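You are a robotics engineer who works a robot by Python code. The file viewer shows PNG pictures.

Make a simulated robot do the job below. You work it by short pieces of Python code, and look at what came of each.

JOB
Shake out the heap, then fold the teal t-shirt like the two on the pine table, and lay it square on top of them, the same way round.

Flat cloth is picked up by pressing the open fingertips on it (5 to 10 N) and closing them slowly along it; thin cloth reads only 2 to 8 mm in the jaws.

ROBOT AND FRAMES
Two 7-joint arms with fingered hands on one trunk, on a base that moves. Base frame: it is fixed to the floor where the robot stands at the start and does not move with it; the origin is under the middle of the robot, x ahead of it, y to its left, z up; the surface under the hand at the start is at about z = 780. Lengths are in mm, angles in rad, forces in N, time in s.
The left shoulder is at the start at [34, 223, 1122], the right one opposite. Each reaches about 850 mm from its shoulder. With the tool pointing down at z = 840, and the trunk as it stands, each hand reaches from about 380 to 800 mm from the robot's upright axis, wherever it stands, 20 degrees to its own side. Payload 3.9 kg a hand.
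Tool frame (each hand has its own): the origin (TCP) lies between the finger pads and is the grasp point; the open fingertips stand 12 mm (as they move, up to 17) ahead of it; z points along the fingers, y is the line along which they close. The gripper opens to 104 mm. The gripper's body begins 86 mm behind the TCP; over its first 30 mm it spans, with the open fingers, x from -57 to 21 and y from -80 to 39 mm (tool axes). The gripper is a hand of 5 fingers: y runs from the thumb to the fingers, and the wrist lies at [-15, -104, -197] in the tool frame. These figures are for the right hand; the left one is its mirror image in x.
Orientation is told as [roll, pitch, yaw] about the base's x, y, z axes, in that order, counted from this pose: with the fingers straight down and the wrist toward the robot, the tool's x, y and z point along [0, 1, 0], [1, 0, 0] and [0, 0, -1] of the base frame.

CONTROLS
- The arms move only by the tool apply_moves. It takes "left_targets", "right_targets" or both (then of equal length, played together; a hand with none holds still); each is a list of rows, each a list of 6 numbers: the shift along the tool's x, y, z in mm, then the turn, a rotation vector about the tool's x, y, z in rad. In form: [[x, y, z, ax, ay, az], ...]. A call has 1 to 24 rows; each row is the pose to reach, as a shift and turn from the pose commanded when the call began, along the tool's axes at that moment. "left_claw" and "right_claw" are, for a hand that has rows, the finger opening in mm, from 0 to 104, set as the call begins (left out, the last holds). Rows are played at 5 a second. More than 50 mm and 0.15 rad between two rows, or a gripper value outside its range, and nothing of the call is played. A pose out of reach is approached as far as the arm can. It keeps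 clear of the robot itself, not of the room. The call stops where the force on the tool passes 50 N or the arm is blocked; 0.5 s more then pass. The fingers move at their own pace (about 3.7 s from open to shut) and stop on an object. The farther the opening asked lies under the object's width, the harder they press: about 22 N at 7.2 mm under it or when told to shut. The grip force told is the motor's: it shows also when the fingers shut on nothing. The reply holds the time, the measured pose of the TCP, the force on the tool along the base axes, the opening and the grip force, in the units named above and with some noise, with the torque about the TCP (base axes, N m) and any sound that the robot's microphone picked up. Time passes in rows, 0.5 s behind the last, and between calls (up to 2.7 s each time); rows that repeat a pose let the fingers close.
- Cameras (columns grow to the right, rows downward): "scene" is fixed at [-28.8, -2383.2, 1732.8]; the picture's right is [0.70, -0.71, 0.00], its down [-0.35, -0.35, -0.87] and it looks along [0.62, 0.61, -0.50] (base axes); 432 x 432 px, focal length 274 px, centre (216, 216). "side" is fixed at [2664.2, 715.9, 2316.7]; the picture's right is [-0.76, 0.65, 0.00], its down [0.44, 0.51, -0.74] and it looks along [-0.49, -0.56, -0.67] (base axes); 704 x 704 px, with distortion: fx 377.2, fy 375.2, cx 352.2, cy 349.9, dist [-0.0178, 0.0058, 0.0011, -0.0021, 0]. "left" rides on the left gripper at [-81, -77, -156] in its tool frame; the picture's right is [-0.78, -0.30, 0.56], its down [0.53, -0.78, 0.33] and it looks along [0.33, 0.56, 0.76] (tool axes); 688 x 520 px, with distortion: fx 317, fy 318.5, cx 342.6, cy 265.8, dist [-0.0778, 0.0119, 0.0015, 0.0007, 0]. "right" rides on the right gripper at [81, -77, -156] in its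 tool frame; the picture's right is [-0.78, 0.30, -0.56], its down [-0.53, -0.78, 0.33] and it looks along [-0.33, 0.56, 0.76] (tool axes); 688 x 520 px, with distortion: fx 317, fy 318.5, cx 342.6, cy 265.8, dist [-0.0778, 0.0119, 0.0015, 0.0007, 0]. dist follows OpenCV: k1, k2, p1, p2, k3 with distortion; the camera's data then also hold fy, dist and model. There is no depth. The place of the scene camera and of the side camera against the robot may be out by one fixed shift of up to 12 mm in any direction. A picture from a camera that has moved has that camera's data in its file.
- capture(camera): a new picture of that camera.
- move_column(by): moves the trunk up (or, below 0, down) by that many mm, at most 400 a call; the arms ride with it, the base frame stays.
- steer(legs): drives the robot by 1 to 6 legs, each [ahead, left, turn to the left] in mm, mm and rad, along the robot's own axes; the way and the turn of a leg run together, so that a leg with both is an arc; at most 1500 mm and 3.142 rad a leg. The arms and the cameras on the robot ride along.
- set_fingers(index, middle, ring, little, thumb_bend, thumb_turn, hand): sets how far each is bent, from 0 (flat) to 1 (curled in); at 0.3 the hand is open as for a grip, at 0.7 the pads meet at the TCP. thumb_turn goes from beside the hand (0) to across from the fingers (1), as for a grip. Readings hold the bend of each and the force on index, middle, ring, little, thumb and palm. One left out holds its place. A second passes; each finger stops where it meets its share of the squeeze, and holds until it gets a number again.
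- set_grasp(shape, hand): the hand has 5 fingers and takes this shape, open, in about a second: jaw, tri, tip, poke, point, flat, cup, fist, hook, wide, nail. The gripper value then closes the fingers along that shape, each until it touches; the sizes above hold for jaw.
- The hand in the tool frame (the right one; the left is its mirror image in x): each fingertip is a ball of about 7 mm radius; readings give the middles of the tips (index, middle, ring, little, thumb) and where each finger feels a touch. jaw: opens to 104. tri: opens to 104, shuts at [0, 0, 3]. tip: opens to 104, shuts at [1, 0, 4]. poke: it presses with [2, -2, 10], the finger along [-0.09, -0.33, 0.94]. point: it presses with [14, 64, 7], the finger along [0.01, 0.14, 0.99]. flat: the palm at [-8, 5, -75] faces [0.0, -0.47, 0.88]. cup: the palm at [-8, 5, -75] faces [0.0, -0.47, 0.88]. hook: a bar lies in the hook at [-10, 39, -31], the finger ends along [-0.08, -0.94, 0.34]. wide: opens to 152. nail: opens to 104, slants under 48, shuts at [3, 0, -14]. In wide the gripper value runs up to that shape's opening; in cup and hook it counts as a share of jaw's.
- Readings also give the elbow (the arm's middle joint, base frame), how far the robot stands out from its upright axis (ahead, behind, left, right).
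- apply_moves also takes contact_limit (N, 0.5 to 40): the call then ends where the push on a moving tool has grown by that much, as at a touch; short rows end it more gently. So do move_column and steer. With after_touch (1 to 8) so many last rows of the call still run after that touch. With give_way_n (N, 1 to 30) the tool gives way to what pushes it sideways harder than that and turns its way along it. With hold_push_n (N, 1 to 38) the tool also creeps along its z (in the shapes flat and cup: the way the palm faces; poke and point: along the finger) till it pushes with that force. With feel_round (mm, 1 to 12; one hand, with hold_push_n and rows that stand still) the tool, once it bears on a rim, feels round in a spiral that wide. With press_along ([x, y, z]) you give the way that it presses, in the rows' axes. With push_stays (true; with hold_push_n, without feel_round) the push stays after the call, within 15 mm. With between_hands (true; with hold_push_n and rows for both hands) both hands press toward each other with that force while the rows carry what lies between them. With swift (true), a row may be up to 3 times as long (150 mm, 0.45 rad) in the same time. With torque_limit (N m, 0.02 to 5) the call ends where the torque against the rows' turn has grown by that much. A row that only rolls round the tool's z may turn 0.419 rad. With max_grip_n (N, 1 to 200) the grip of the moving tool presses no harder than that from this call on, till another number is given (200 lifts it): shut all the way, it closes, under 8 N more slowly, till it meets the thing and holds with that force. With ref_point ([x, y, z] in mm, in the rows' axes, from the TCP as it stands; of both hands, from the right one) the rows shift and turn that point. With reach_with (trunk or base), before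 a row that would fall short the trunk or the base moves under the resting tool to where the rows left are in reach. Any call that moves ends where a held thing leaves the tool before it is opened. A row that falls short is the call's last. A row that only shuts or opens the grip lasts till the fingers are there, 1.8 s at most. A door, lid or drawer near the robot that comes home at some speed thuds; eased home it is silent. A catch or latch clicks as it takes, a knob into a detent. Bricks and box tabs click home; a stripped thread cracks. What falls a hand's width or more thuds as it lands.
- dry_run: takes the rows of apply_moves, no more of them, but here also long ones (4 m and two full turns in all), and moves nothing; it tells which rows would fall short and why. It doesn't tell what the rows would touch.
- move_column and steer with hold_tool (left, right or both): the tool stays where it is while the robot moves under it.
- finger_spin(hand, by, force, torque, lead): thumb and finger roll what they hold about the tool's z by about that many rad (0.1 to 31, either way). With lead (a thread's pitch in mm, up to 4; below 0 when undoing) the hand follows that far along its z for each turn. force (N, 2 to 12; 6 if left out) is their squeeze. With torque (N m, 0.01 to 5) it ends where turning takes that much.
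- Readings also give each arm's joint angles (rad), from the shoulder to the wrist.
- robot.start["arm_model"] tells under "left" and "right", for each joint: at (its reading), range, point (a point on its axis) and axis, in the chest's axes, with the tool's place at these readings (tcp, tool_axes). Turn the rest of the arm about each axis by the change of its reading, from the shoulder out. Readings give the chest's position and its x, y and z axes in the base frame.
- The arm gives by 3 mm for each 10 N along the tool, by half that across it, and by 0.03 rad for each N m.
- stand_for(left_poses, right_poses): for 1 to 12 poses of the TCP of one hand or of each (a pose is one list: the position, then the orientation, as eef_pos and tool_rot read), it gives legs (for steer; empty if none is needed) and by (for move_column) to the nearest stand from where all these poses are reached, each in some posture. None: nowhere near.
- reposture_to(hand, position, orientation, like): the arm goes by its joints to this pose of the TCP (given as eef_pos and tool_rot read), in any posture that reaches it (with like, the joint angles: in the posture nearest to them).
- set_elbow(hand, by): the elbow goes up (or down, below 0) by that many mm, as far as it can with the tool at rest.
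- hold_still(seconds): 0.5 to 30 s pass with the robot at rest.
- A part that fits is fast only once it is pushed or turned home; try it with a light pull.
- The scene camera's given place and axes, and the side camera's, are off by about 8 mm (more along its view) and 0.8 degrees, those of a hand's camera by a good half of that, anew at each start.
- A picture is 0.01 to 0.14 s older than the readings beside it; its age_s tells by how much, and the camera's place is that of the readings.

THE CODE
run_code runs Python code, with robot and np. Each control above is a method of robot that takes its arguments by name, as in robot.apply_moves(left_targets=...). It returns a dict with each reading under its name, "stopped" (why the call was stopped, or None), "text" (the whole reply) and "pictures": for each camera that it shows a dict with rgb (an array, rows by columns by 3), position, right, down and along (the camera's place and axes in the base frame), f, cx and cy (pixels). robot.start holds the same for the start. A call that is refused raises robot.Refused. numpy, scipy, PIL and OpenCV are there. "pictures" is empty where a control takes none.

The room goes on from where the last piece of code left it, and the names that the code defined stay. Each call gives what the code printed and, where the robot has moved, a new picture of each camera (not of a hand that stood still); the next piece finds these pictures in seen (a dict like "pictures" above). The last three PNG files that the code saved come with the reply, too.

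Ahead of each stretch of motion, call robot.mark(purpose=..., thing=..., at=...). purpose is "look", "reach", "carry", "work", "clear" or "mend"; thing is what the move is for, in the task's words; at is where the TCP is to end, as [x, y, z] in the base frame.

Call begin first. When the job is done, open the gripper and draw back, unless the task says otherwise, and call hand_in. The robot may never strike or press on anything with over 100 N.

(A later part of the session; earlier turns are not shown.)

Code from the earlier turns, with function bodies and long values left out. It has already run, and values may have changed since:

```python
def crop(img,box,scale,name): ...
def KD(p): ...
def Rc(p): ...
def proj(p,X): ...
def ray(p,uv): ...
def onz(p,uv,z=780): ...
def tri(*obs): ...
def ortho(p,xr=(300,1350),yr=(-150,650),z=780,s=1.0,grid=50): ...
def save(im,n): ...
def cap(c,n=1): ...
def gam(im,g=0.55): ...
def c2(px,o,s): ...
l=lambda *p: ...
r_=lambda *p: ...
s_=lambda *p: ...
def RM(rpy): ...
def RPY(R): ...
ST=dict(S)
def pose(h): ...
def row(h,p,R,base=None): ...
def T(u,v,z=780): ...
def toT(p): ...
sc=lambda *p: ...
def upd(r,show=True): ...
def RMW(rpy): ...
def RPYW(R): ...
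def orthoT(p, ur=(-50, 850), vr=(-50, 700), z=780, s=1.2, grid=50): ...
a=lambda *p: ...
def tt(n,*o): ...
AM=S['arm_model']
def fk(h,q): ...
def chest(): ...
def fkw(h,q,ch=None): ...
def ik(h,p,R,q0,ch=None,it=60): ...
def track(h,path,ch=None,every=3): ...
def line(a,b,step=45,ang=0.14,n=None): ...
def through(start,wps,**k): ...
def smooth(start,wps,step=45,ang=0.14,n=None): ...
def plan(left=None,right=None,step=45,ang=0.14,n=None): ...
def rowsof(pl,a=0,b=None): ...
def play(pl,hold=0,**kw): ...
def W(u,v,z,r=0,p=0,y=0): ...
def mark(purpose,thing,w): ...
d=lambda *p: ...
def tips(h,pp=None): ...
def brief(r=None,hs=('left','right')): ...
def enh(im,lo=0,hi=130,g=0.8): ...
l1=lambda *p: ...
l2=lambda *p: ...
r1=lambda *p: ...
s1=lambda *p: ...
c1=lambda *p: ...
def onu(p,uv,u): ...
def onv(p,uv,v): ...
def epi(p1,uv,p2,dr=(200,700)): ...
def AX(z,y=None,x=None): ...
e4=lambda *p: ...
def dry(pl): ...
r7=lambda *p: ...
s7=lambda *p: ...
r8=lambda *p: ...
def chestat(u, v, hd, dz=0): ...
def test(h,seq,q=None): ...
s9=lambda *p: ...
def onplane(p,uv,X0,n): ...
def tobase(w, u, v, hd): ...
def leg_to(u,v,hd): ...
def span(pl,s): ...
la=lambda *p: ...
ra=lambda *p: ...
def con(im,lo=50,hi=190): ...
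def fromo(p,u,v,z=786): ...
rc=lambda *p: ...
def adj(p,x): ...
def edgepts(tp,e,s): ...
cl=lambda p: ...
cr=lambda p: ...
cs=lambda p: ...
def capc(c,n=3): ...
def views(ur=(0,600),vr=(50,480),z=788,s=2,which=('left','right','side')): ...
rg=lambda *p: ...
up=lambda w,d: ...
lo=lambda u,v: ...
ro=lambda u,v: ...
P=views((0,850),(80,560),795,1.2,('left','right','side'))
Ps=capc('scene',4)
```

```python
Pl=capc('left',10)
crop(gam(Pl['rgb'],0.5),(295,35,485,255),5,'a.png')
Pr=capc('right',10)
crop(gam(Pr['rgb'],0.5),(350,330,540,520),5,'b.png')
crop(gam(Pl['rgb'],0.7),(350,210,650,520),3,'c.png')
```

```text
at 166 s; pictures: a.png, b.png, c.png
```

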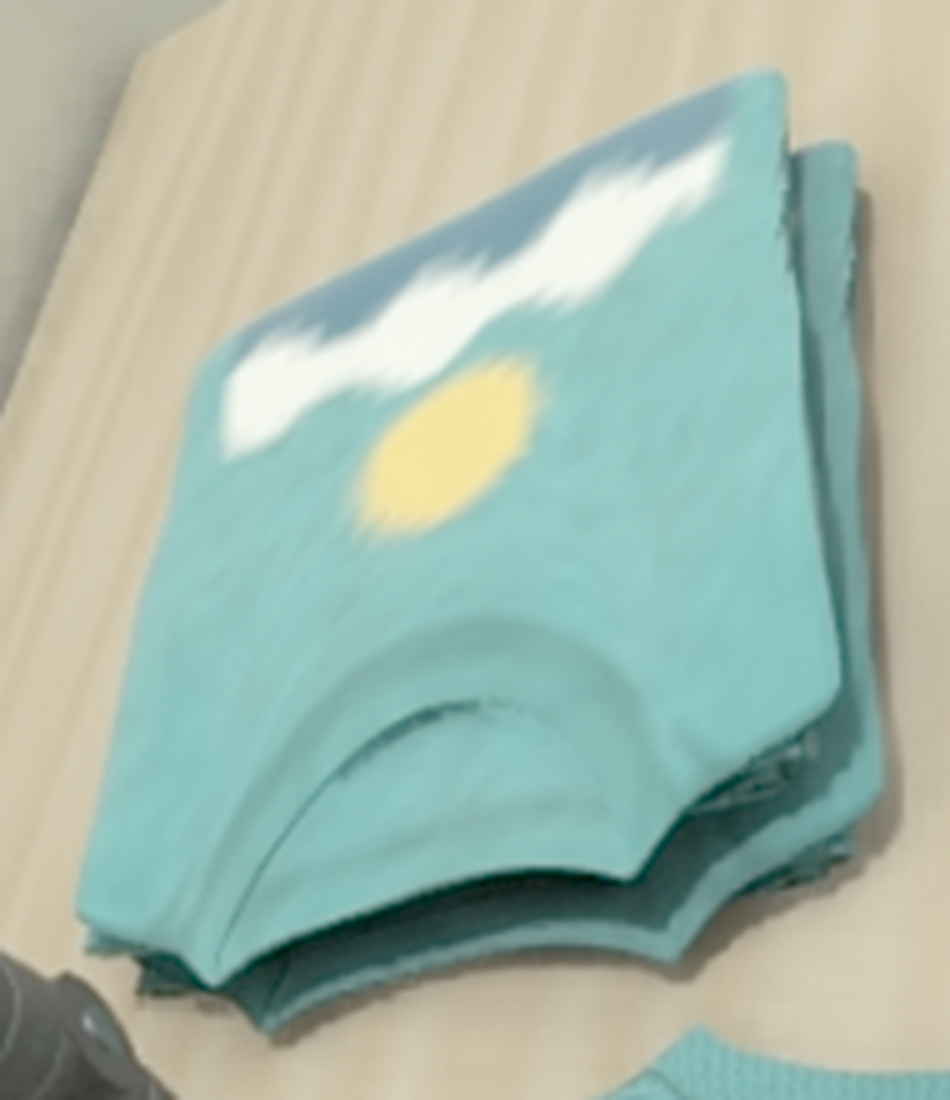

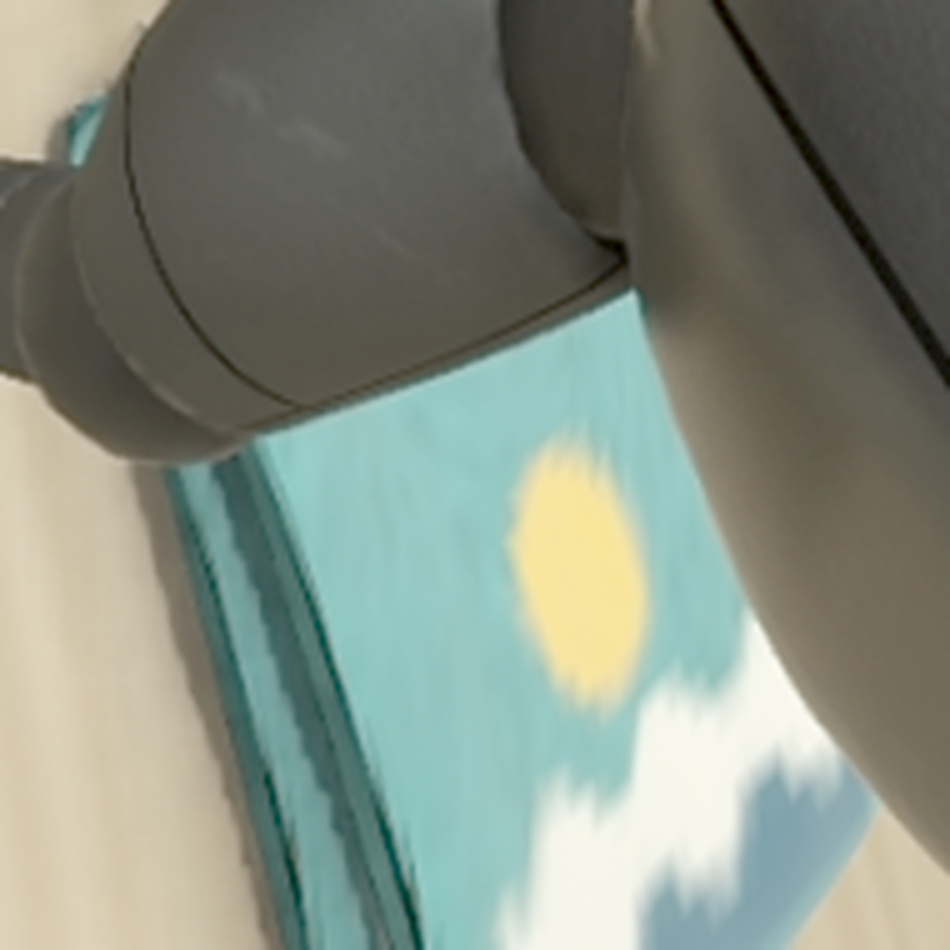

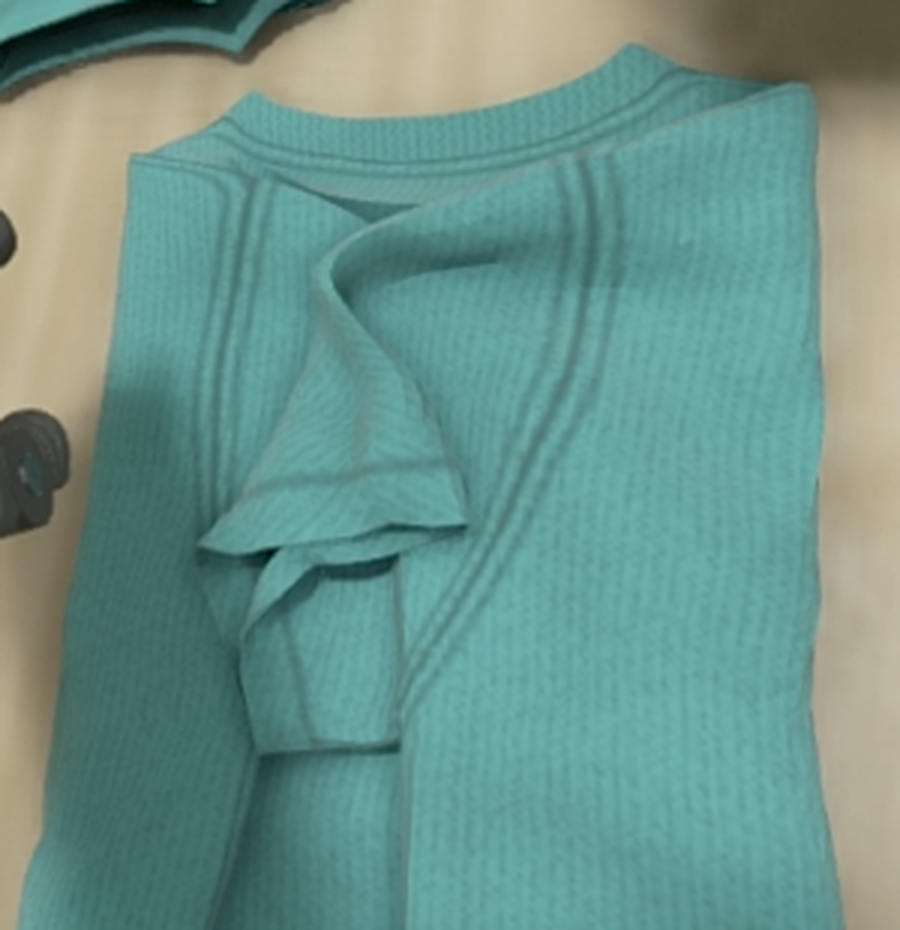

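```python
print(np.round(AM['left']['range'],2).tolist());print(np.round(AM['right']['range'],2).tolist())
print(ST['text'] if 'text' in ST else list(ST.keys()))
def sim(h,seq,q=None):
    q=np.array(ST[h+'_joint angles'] if q is None else q,float);cur=None;rg=np.array(AM[h]['range']);worst=0;mg=9;ez=2000;out=[]
    for ch,w in seq:
        cp,cR=ch;loc=(cR.T@(w[0]-cp),cR.T@w[1])
        if cur is None: p,R,_,_=fk(h,q);cur=(p,R)
        for p,R in line(cur,loc,step=50,ang=.15):
            q,ep,er,pts=ik(h,cp+cR@p,cR@R,q,ch,it=25);worst=max(worst,ep+300*er)
        cur=loc;m=np.minimum(q-rg[:,0],rg[:,1]-q);out.append((round(ep+300*er),int(m.argmin()),round(m.min(),2),round(q[3],2),round(pts[3][2])))
    return out,q
for base in ((300,-215,0),(280,-220,-0.2),(340,-200,0),(340,-200,-0.2)):
  ch=chestat(*base)
  for yl,rl in ((-1.4,0),(-1.4,.25),(-1.2,.15)):
    o,_=sim('left',[(ch,W(496,334,792,rl,0,yl)),(ch,W(283,325,940,rl,0,yl)),(ch,W(70,318,805,rl,0,yl))]);print(base,'L',yl,rl,o)
  for yr,rr in ((1.4,0),(1.4,-.25),(1.2,-.15)):
    o,_=sim('right',[(ch,W(501,177,792,rr,0,yr)),(ch,W(283,172,940,rr,0,yr)),(ch,W(70,165,805,rr,0,yr))]);print(base,'R',yr,rr,o)
```

```text
[[-1.15, 2.97], [-0.4, 2.57], [-2.57, 2.57], [0.03, 2.51], [-2.86, 2.86], [-2.01, 2.01], [-3.0, 3.0]]
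[[-1.15, 2.97], [-0.4, 2.57], [-2.57, 2.57], [0.03, 2.51], [-2.86, 2.86], [-2.01, 2.01], [-3.0, 3.0]]
time: 0.0
left_eef_pos: [400.8, 472.2, 971.5]
left_tool_rot: [0.0, 0.002, 0.0]
left_ft_force: [0.0, 0.0, 0.0]
left_moment: [0.0, 0.0, 0.0]
left_width: 103.7
left_finger_force: 0.2
left_shape: jaw
left_bend: [0.3, 0.3, 0.3, 0.3, 0.3, 0.97]
left_finger forces: [0.0, 0.0, 0.0, 0.0, 0.1, 0.0]
left_fingertips: [[-6.3, 58.2, 2.9], [10.7, 58.7, 3.6], [28.0, 59.0, -0.2], [42.8, 56.6, -19.3], [-0.6, -59.5, 2.5]]
left_joint angles: [0.485, 0.735, 0.541, 2.005, 0.848, -2.005, -0.072]
left_elbow: [142.0, 450.0, 911.0]
right_eef_pos: [478.0, 28.0, 994.2]
right_tool_rot: [0.0, 0.002, 0.0]
right_ft_force: [0.0, 0.0, 0.0]
right_moment: [0.0, 0.0, 0.0]
right_width: 103.7
right_finger_force: 0.0
right_shape: jaw
right_bend: [0.3, 0.3, 0.3, 0.3, 0.3, 0.97]
right_finger forces: [0.1, 0.1, 0.0, 0.0, 0.0, 0.0]
right_fingertips: [[6.3, 58.3, 2.8], [-10.6, 58.6, 4.1], [-28.6, 58.3, -0.3], [-42.6, 56.9, -18.9], [0.5, -59.0, 2.1]]
right_joint angles: [1.721, 0.26, -1.419, 1.824, -2.115, 1.691, -1.653]
right_elbow: [355.0, -288.0, 1146.0]
trunk travel left (down, up): [-240.0, 151.0]
robot x, y, heading: [2.2, 0.5, -0.001]
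stands out: [550.0, 400.0, 540.0, 340.0]
chest position: [-4.6, 2.0, 1124.7]
chest axes: [[0.9964, -0.0002, -0.0844], [0.0, 1.0, -0.0018], [0.0844, 0.0018, 0.9964]]
(300, -215, 0) L -1.4 0 [(0, 1, np.float64(0.16), np.float64(0.63), 1026), (0, 5, np.float64(0.8), np.float64(1.38), 1079), (0, 5, np.float64(0.84), np.float64(1.32), 1025)]
(300, -215, 0) L -1.4 0.25 [(0, 1, np.float64(0.28), np.float64(0.96), 1027), (0, 3, np.float64(0.9), np.float64(1.61), 1097), (0, 3, np.float64(0.95), np.float64(1.56), 1045)]
(300, -215, 0) L -1.2 0.15 [(0, 1, np.float64(0.26), np.float64(0.95), 1030), (0, 3, np.float64(0.91), np.float64(1.6), 1100), (0, 3, np.float64(0.94), np.float64(1.57), 1048)]
(300, -215, 0) R 1.4 0 [(0, 3, np.float64(0.55), np.float64(1.96), 1018), (0, 3, np.float64(0.52), np.float64(2.0), 1036), (0, 1, np.float64(0.3), np.float64(1.42), 977)]
(300, -215, 0) R 1.4 -0.25 [(0, 3, np.float64(0.38), np.float64(2.13), 1028), (0, 3, np.float64(0.36), np.float64(2.16), 1020), (0, 1, np.float64(0.28), np.float64(1.54), 960)]
(300, -215, 0) R 1.2 -0.15 [(0, 3, np.float64(0.37), np.float64(2.14), 1027), (0, 3, np.float64(0.37), np.float64(2.15), 1023), (0, 1, np.float64(0.27), np.float64(1.53), 964)]
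(280, -220, -0.2) L -1.4 0 [(0, 1, np.float64(0.44), np.float64(0.89), 1020), (0, 5, np.float64(0.85), np.float64(1.56), 1083), (0, 4, np.float64(0.96), np.float64(1.51), 1048)]
(280, -220, -0.2) L -1.4 0.25 [(0, 1, np.float64(0.5), np.float64(1.14), 1030), (0, 3, np.float64(0.75), np.float64(1.77), 1105), (0, 3, np.float64(0.78), np.float64(1.73), 1075)]
(280, -220, -0.2) L -1.2 0.15 [(0, 1, np.float64(0.49), np.float64(1.12), 1033), (0, 3, np.float64(0.75), np.float64(1.76), 1107), (0, 3, np.float64(0.77), np.float64(1.74), 1077)]
(280, -220, -0.2) R 1.4 0 [(0, 3, np.float64(0.77), np.float64(1.75), 991), (0, 3, np.float64(0.69), np.float64(1.82), 1040), (0, 1, np.float64(0.14), np.float64(1.28), 986)]
(280, -220, -0.2) R 1.4 -0.25 [(0, 3, np.float64(0.57), np.float64(1.94), 993), (0, 3, np.float64(0.51), np.float64(2.0), 1027), (0, 1, np.float64(0.15), np.float64(1.44), 969)]
(280, -220, -0.2) R 1.2 -0.15 [(0, 3, np.float64(0.57), np.float64(1.95), 995), (0, 3, np.float64(0.52), np.float64(1.99), 1029), (0, 1, np.float64(0.13), np.float64(1.42), 972)]
(340, -200, 0) L -1.4 0 [(0, 1, np.float64(0.36), np.float64(0.94), 1016), (0, 5, np.float64(0.79), np.float64(1.49), 1079), (0, 5, np.float64(0.82), np.float64(1.34), 1032)]
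(340, -200, 0) L -1.4 0.25 [(0, 1, np.float64(0.43), np.float64(1.19), 1026), (0, 3, np.float64(0.8), np.float64(1.71), 1099), (0, 3, np.float64(0.94), np.float64(1.58), 1054)]
(340, -200, 0) L -1.2 0.15 [(0, 1, np.float64(0.42), np.float64(1.18), 1028), (0, 3, np.float64(0.81), np.float64(1.71), 1102), (0, 3, np.float64(0.93), np.float64(1.59), 1056)]
(340, -200, 0) R 1.4 0 [(0, 3, np.float64(0.47), np.float64(2.04), 1007), (0, 3, np.float64(0.53), np.float64(1.98), 1031), (0, 1, np.float64(0.18), np.float64(1.31), 981)]
(340, -200, 0) R 1.4 -0.25 [(0, 3, np.float64(0.31), np.float64(2.21), 1011), (0, 3, np.float64(0.38), np.float64(2.13), 1014), (0, 1, np.float64(0.16), np.float64(1.43), 964)]
(340, -200, 0) R 1.2 -0.15 [(0, 3, np.float64(0.3), np.float64(2.21), 1010), (0, 3, np.float64(0.4), np.float64(2.12), 1016), (0, 1, np.float64(0.14), np.float64(1.41), 968)]
(340, -200, -0.2) L -1.4 0 [(0, 1, np.float64(0.67), np.float64(1.23), 1016), (0, 3, np.float64(0.82), np.float64(1.7), 1086), (0, 4, np.float64(0.84), np.float64(1.52), 1066)]
(340, -200, -0.2) L -1.4 0.25 [(0, 1, np.float64(0.71), np.float64(1.43), 1031), (0, 3, np.float64(0.61), np.float64(1.9), 1110), (0, 3, np.float64(0.78), np.float64(1.73), 1092)]
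(340, -200, -0.2) L -1.2 0.15 [(0, 1, np.float64(0.7), np.float64(1.41), 1031), (0, 3, np.float64(0.62), np.float64(1.9), 1110), (0, 3, np.float64(0.77), np.float64(1.75), 1093)]
(340, -200, -0.2) R 1.4 0 [(0, 3, np.float64(0.65), np.float64(1.87), 981), (0, 1, np.float64(0.56), np.float64(1.81), 1036), (42, 1, np.float64(0.0), np.float64(1.14), 1042)]
(340, -200, -0.2) R 1.4 -0.25 [(0, 3, np.float64(0.46), np.float64(2.05), 979), (0, 3, np.float64(0.54), np.float64(1.97), 1019), (37, 1, np.float64(0.0), np.float64(1.28), 1026)]
(340, -200, -0.2) R 1.2 -0.15 [(0, 3, np.float64(0.46), np.float64(2.05), 980), (0, 1, np.float64(0.53), np.float64(1.96), 1021), (62, 1, np.float64(0.0), np.float64(1.27), 1053)]
at 166 s; pictures: none, as the robot has not moved
```

```python
B=(290,-215,-0.06)
OL=(0.08,0,-1.42);OR=(-0.08,0,1.42)
Lw=[W(496,334,830,*OL),W(496,334,792,*OL),W(440,332,870,*OL),W(283,326,935,*OL),W(130,320,870,*OL),W(70,318,805,*OL)]
Rw=[W(501,177,830,*OR),W(501,177,792,*OR),W(445,176,870,*OR),W(285,170,935,*OR),W(130,166,870,*OR),W(70,165,805,*OR)]
pl=plan(left=[tobase(w,*B) for w in Lw],right=[tobase(w,*B) for w in Rw])
dry(pl)
r=robot.hold_still if False else None
print(leg_to(*B))
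print(ST['stands out'])
```

```text
17 rows: ['every row is in reach']
[81.43998108422775, -20.64321861100302, -0.04720367320510355]
[670.0, 400.0, 280.0, 610.0]
at 166 s; pictures: scene, side
```

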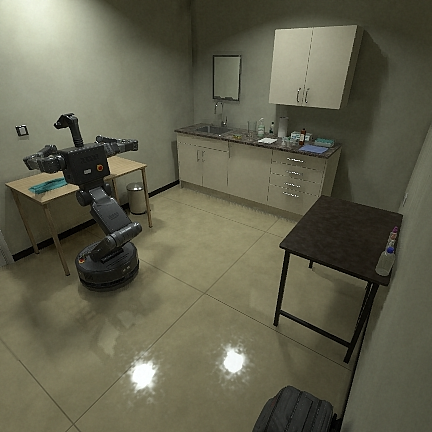

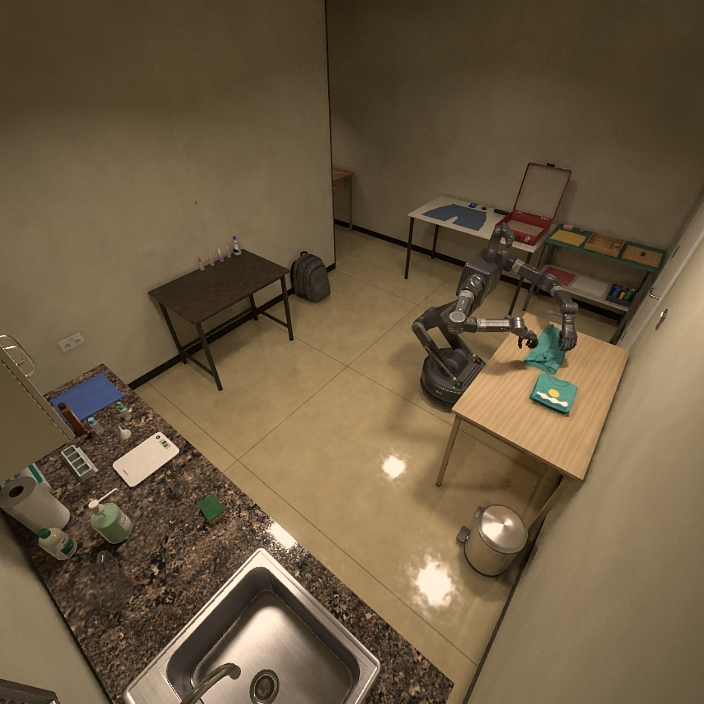

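```python
mark('reach','shoulder corners of the teal t-shirt',W(496,334,835))
upd(robot.steer(legs=[leg_to(*B)]))
pl=plan(left=[W(493,334,838,*OL)],right=[W(501,177,838,*OR)])
if dry(pl): play(pl,left_claw=34,right_claw=34)
P=views((380,660),(110,430),793,3,('left','right'))
save(np.hstack([P['left']['rgb'],P['right']['rgb']]),'raw.png')
```

```text
t 167.6 base [ 291.7 -214.2] -0.055 chest [ 292.5 -219.3 1124.3]
left [467.4 377.  905.8] [ 0.   -0.1  -1.05] F [-0.2, 0.0, 0.0] w 30.8 0.0 [0.0, 0.0, 0.0, 0.0, 0.1, 0.1] elb [ 101.  156. 1075.] q [ 1.5   0.02 -1.38  1.02  1.35 -0.9  -0.02]
right [613.4 204.8 932. ] [-0.   -0.1   0.96] F [-0.1, 0.3, 0.1] w 30.8 0.1 [0.0, 0.1, 0.0, 0.1, 0.1, 0.0] elb [ 836. -133. 1086.] q [ 1.09  1.35 -0.93  1.92  1.87 -1.04 -0.58]
4 rows: ['every row is in reach']
t 169.0 base [ 291.7 -214.3] -0.055 chest [ 292.6 -219.2 1124.9]
left [493.2 334.3 838.2] [ 0.08 -0.   -1.42] F [-0.5, 0.0, -0.3] w 34.0 0.1 [0.0, 0.1, 0.0, 0.0, 0.0, 0.0] elb [ 139.  146. 1053.] q [ 1.43 -0.09 -1.45  0.89  1.53 -0.92 -0.49]
right [501.4 177.  837.9] [-0.08  0.    1.42] F [0.0, 0.6, 0.0] w 34.0 0.0 [0.0, 0.1, 0.0, 0.0, 0.1, 0.0] elb [ 803.  -67. 1028.] q [ 1.02  1.08 -1.07  2.    1.62 -1.07 -0.74]
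at 169 s; pictures: scene, right, left, side, left.png, right.png, raw.png
```

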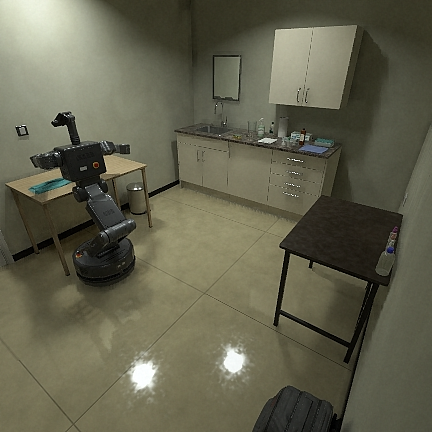

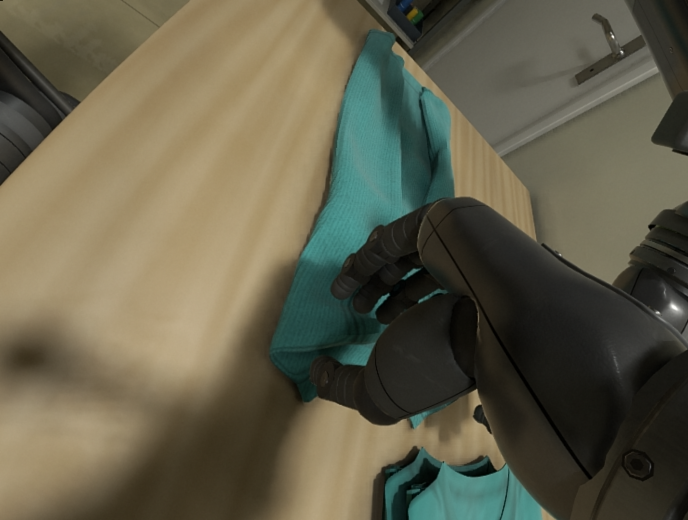

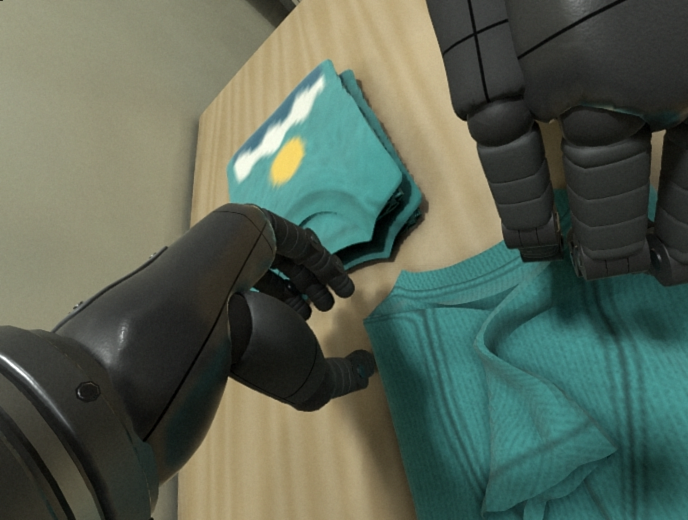

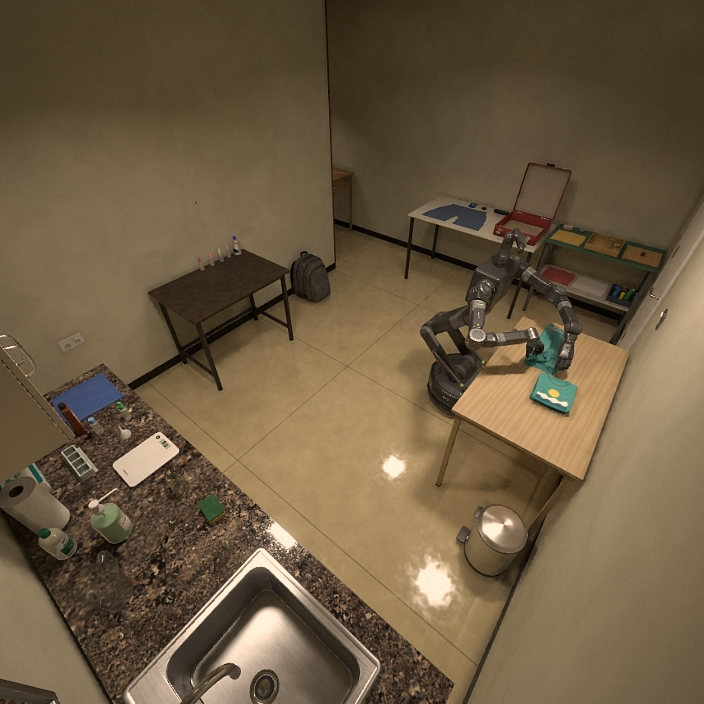

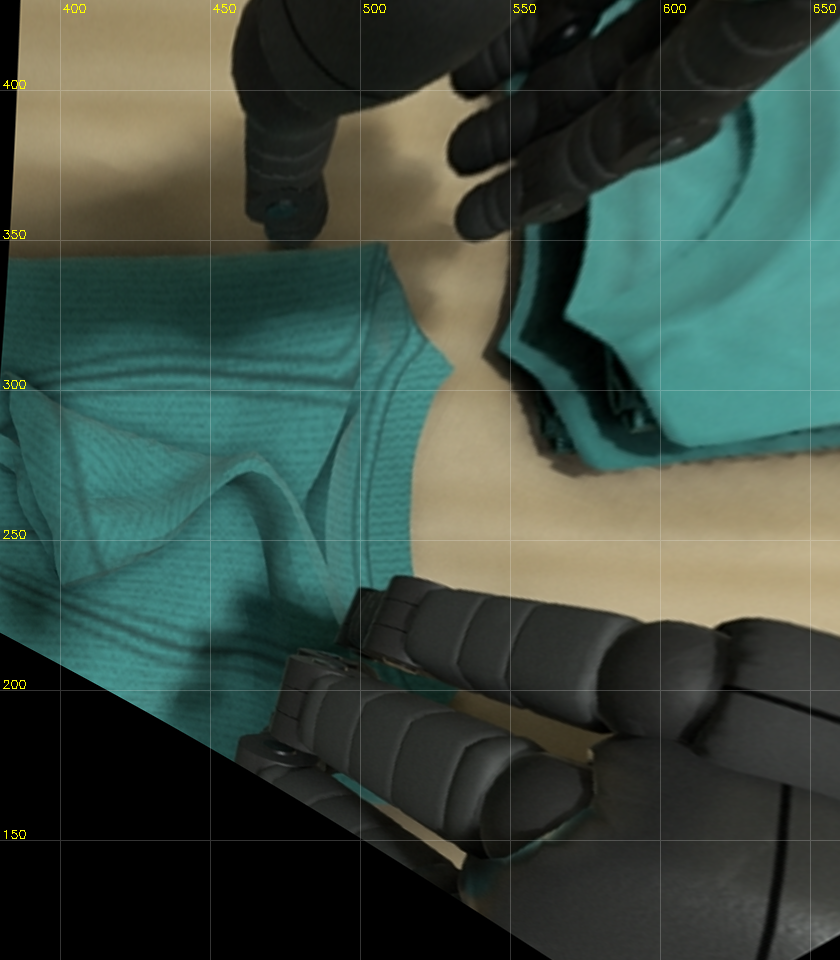

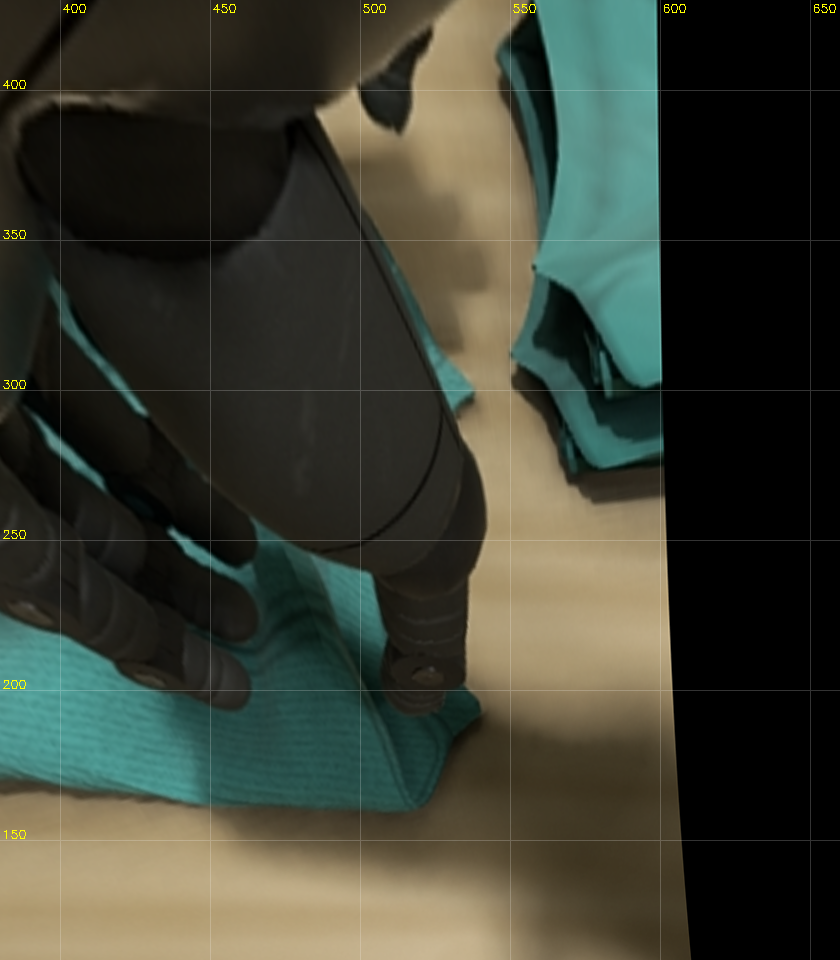

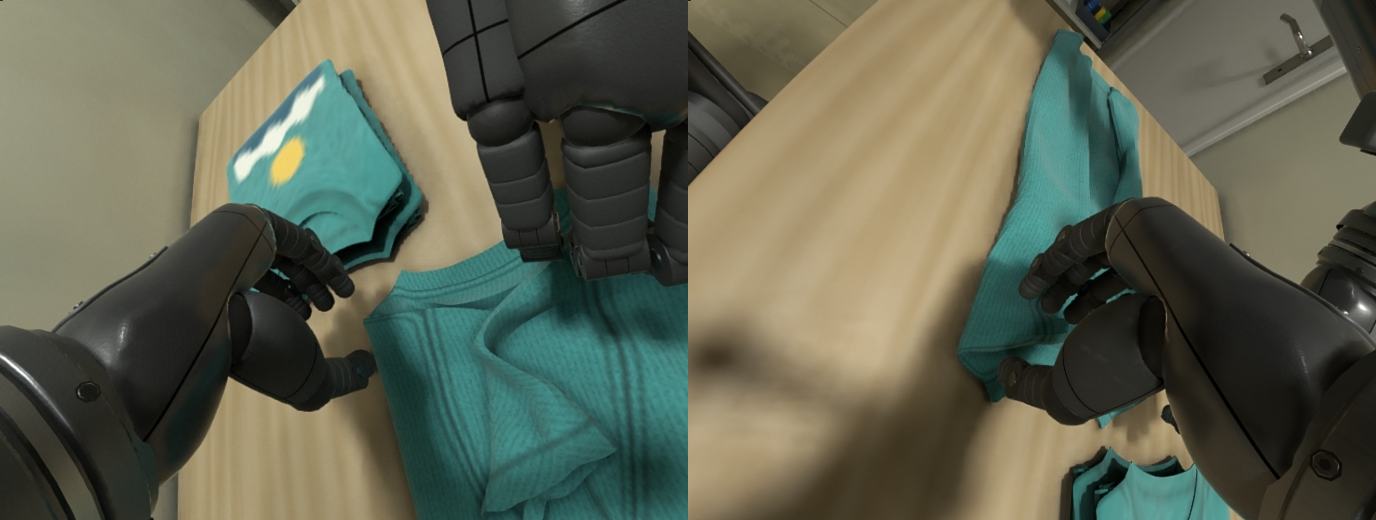

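```python
gL=W(494,333,792.5,*OL);gR=W(506,175,792.5,*OR)
mark('reach','shoulder corners of the teal t-shirt',gL)
pl={'left':line(pose('left'),up(gL,12),n=2)+line(up(gL,12),gL,n=2),'right':line(pose('right'),up(gR,12),n=2)+line(up(gR,12),gR,n=2)}
play(pl)
P={c:capc(c,4) for c in('left','right')}
save(np.hstack([P['left']['rgb'],P['right']['rgb']]),'raw.png')
print([toT(x).round() for x in tips('left')]);print([toT(x).round() for x in tips('right')])
```

```text
t 170.3 base [ 291.7 -214.3] -0.055 chest [ 292.1 -220.5 1125. ]
left [494.1 332.6 794.6] [ 0.08  0.   -1.42] F [0.0, -0.3, 5.7] w 34.3 0.1 [0.0, 0.0, 0.0, 0.1, 0.1, 0.0] elb [ 148.  137. 1029.] q [ 1.35 -0.12 -1.46  0.82  1.5  -0.86 -0.55]
right [505.2 175.5 794.7] [-0.08 -0.    1.42] F [-0.2, 0.0, 6.7] w 34.3 0.1 [0.1, 0.0, 0.0, 0.0, 0.0, 0.0] elb [ 801.  -75. 1014.] q [ 0.93  1.07 -1.1   1.95  1.59 -0.99 -0.82]
[array([519., 330., 790.]), array([516., 348., 791.]), array([513., 363., 797.]), array([514., 378., 809.]), array([470., 329., 791.])]
[array([480., 173., 790.]), array([483., 190., 792.]), array([486., 207., 796.]), array([485., 222., 811.]), array([529., 172., 792.])]
at 170 s; pictures: scene, right, left, side, raw.png
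```

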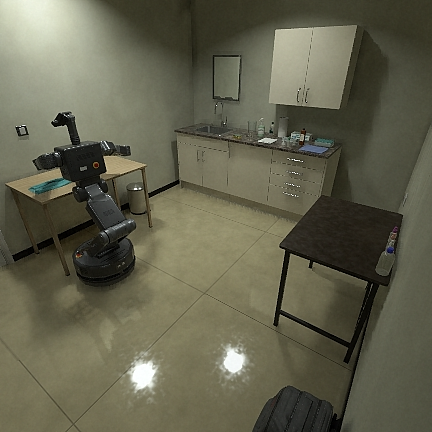

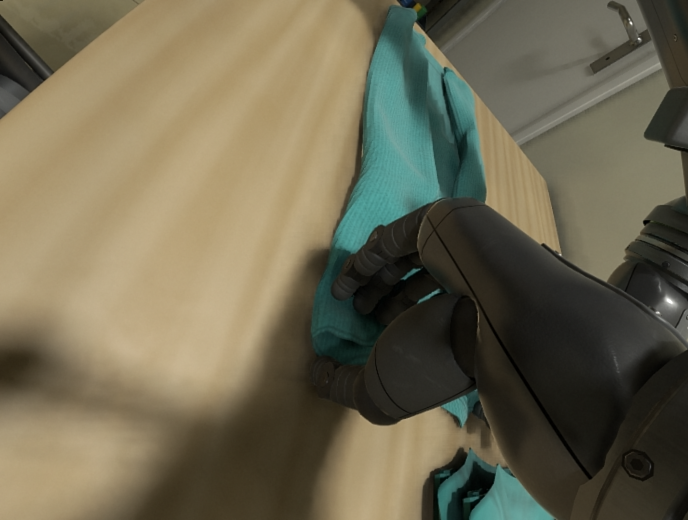

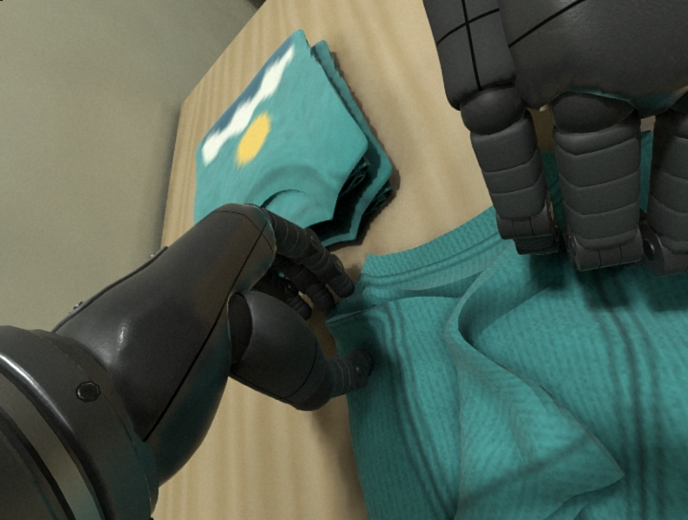

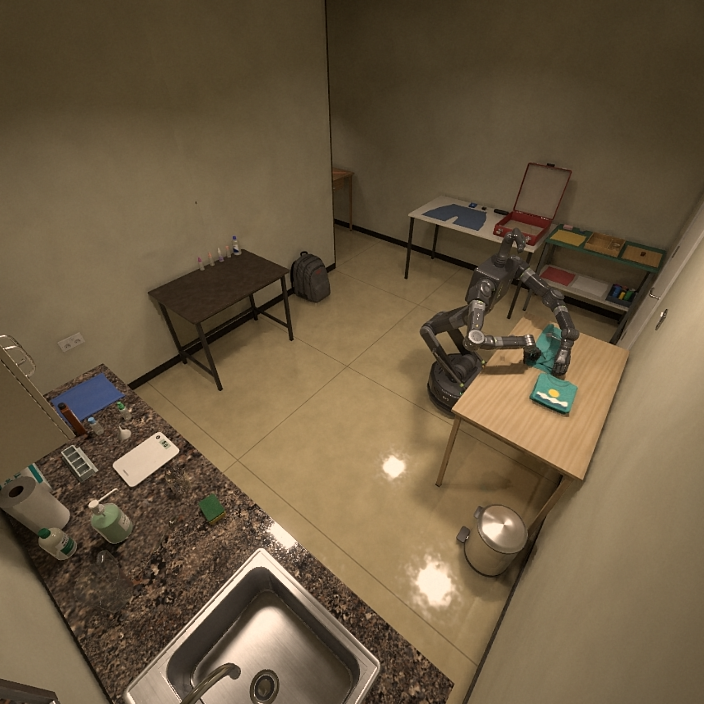

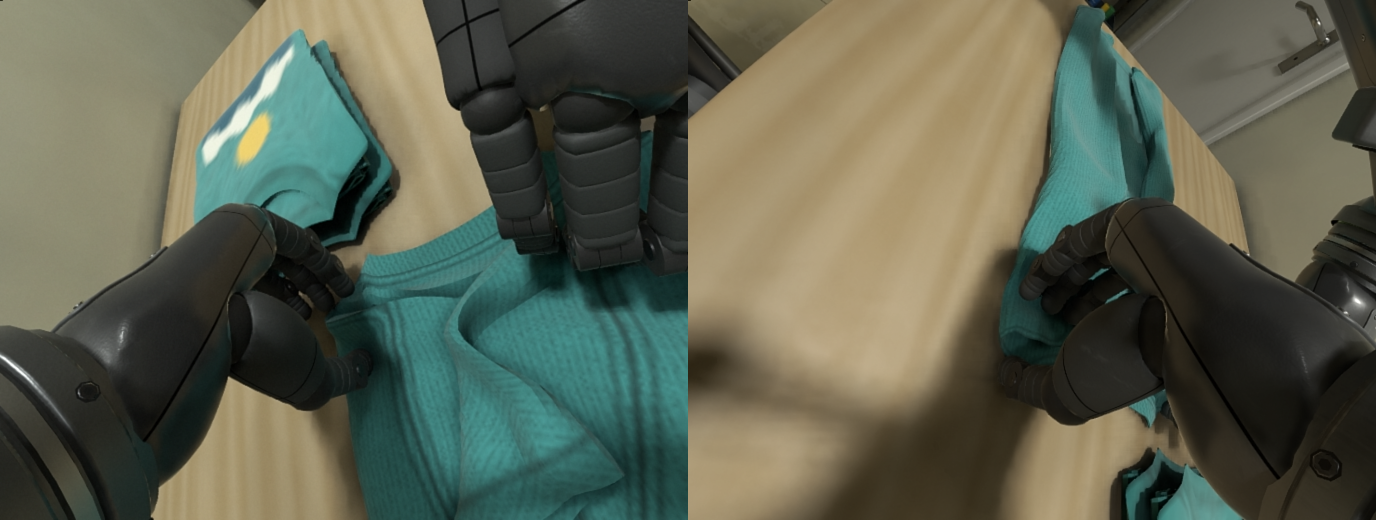

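```python
mark('work','teal t-shirt: half fold',W(430,331,880))
play({'left':[gL]*7,'right':[gR]*7},left_claw=0,right_claw=0)
pl=plan(left=[W(488,333,815,*OL),W(430,331,885,*OL)],right=[W(499,175,815,*OR),W(438,173,885,*OR)],step=25)
if dry(pl): play(pl)
P={c:capc(c,4) for c in('left','right','side')}
save(np.hstack([P['left']['rgb'],P['right']['rgb']]),'raw.png')
crop(gam(P['side']['rgb'],0.7),(505,310,595,420),8,'c.png')
```

```text
t 172.3 base [ 291.7 -214.3] -0.055 chest [ 291.2 -221.1 1124.9]
left [493.7 332.8 794.4] [ 0.08  0.   -1.42] F [-1.8, -1.0, 8.3] w 0.3 22.1 [0.0, 0.0, 0.0, 0.0, 0.0, 0.0] elb [ 149.  137. 1029.] q [ 1.35 -0.13 -1.46  0.81  1.5  -0.87 -0.56]
right [504.4 175.6 794.7] [-0.09 -0.01  1.42] F [-1.3, -0.2, 11.0] w 0.0 14.8 [0.1, 0.0, 0.0, 0.0, 0.1, 0.0] elb [ 801.  -75. 1013.] q [ 0.92  1.07 -1.09  1.95  1.6  -0.98 -0.83]
5 rows: ['every row is in reach']
t 173.9 base [ 291.6 -214.3] -0.055 chest [ 291.3 -218.7 1124.8]
left [430.2 330.8 880.4] [ 0.08 -0.   -1.42] F [0.4, 0.1, -0.2] w 0.0 22.7 [0.0, 0.1, 0.0, 0.0, 0.0, 0.0] elb [  64.  156. 1071.] q [ 1.49  0.13 -1.44  1.19  1.53 -0.97 -0.39]
right [438.8 173.3 879.8] [-0.07  0.02  1.42] F [-0.2, 0.8, 0.2] w 0.0 21.6 [0.0, 0.0, 0.0, 0.0, 0.0, 0.1] elb [ 777.  -21. 1027.] q [ 1.14  0.93 -1.09  2.08  1.54 -1.17 -0.47]
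at 174 s; pictures: scene, right, left, side, raw.png, c.png
```

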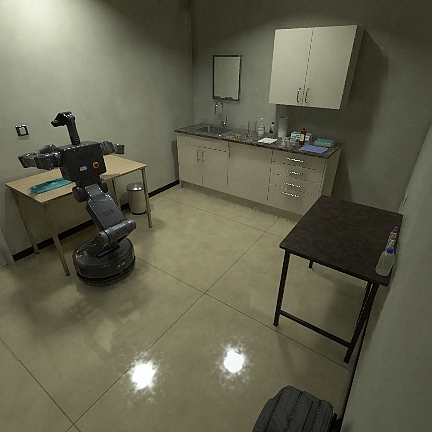

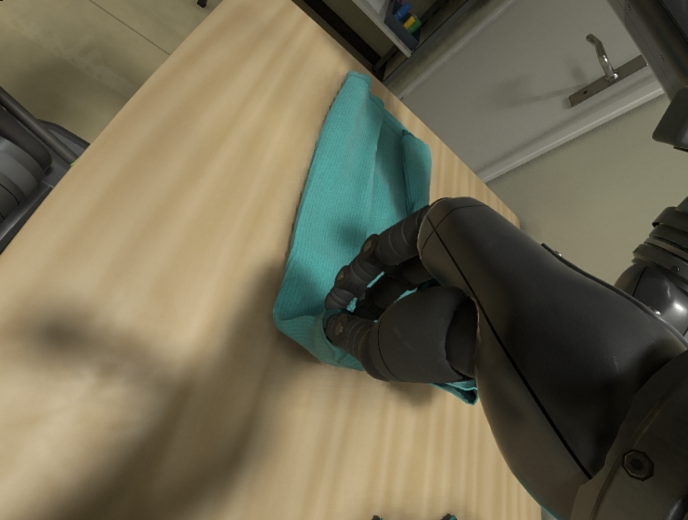

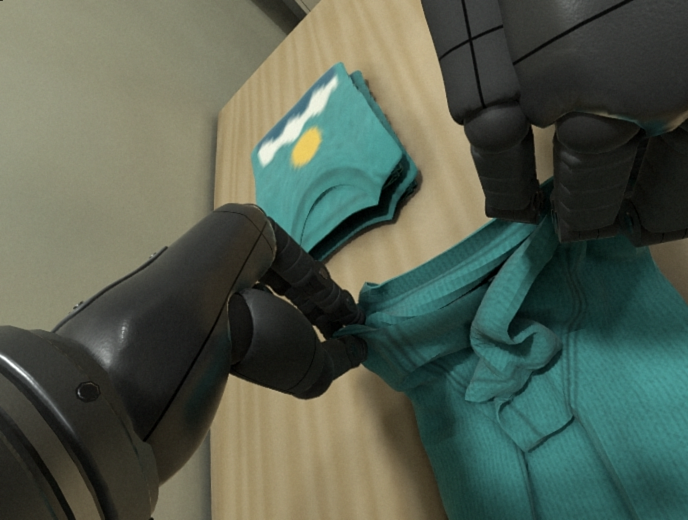

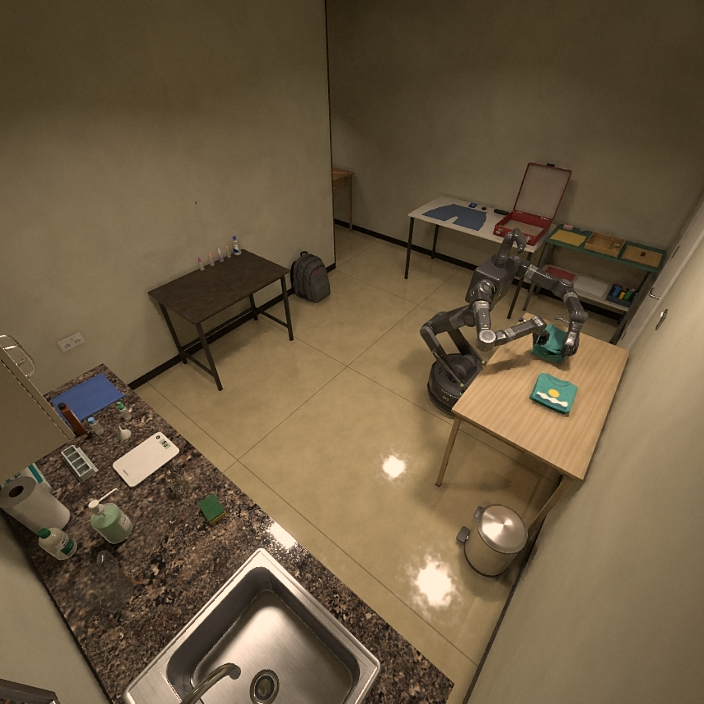

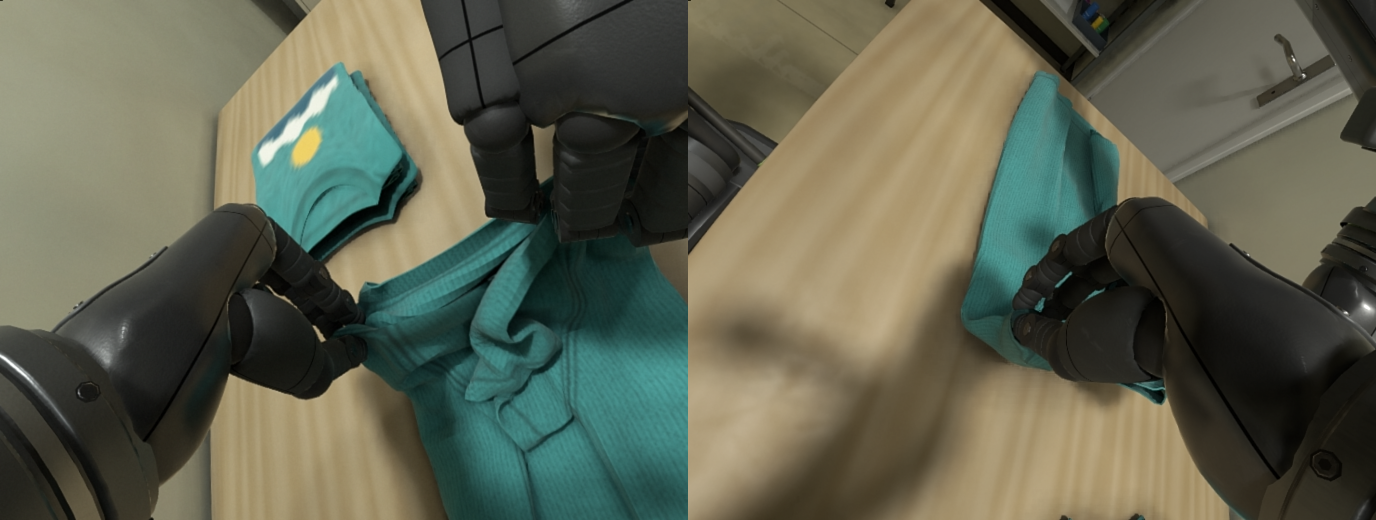

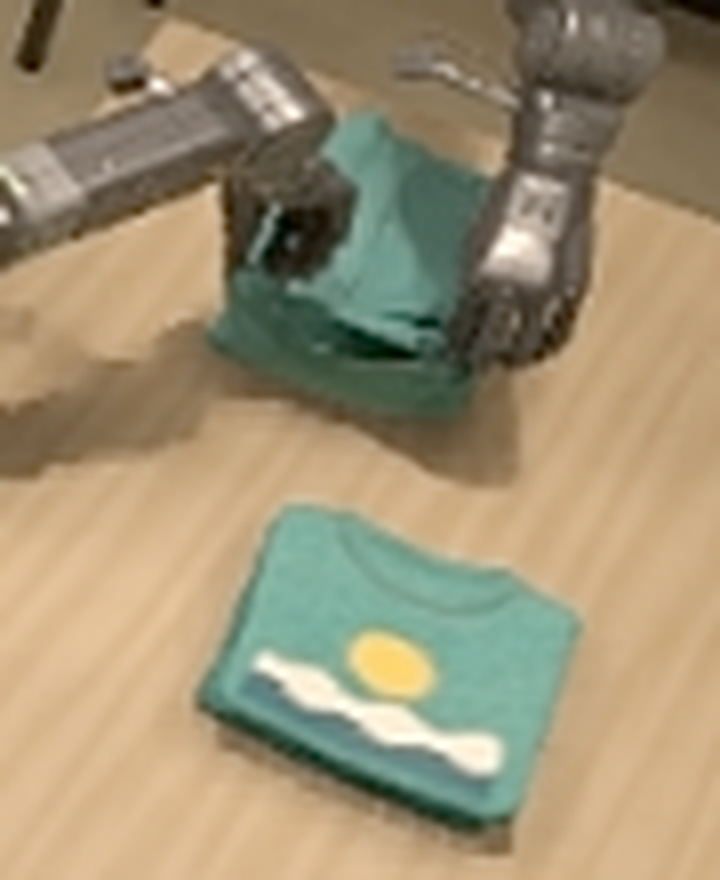

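```python
save(orthoT(P['right'],ur=(-20,480),vr=(80,420),z=786,s=2),'right.png')
save(orthoT(P['side'],ur=(-20,480),vr=(80,420),z=786,s=2),'side.png')
crop(gam(P['left']['rgb'],0.7),(330,170,688,520),2.6,'a.png')
```

```text
at 174 s; pictures: right.png, side.png, a.png
```

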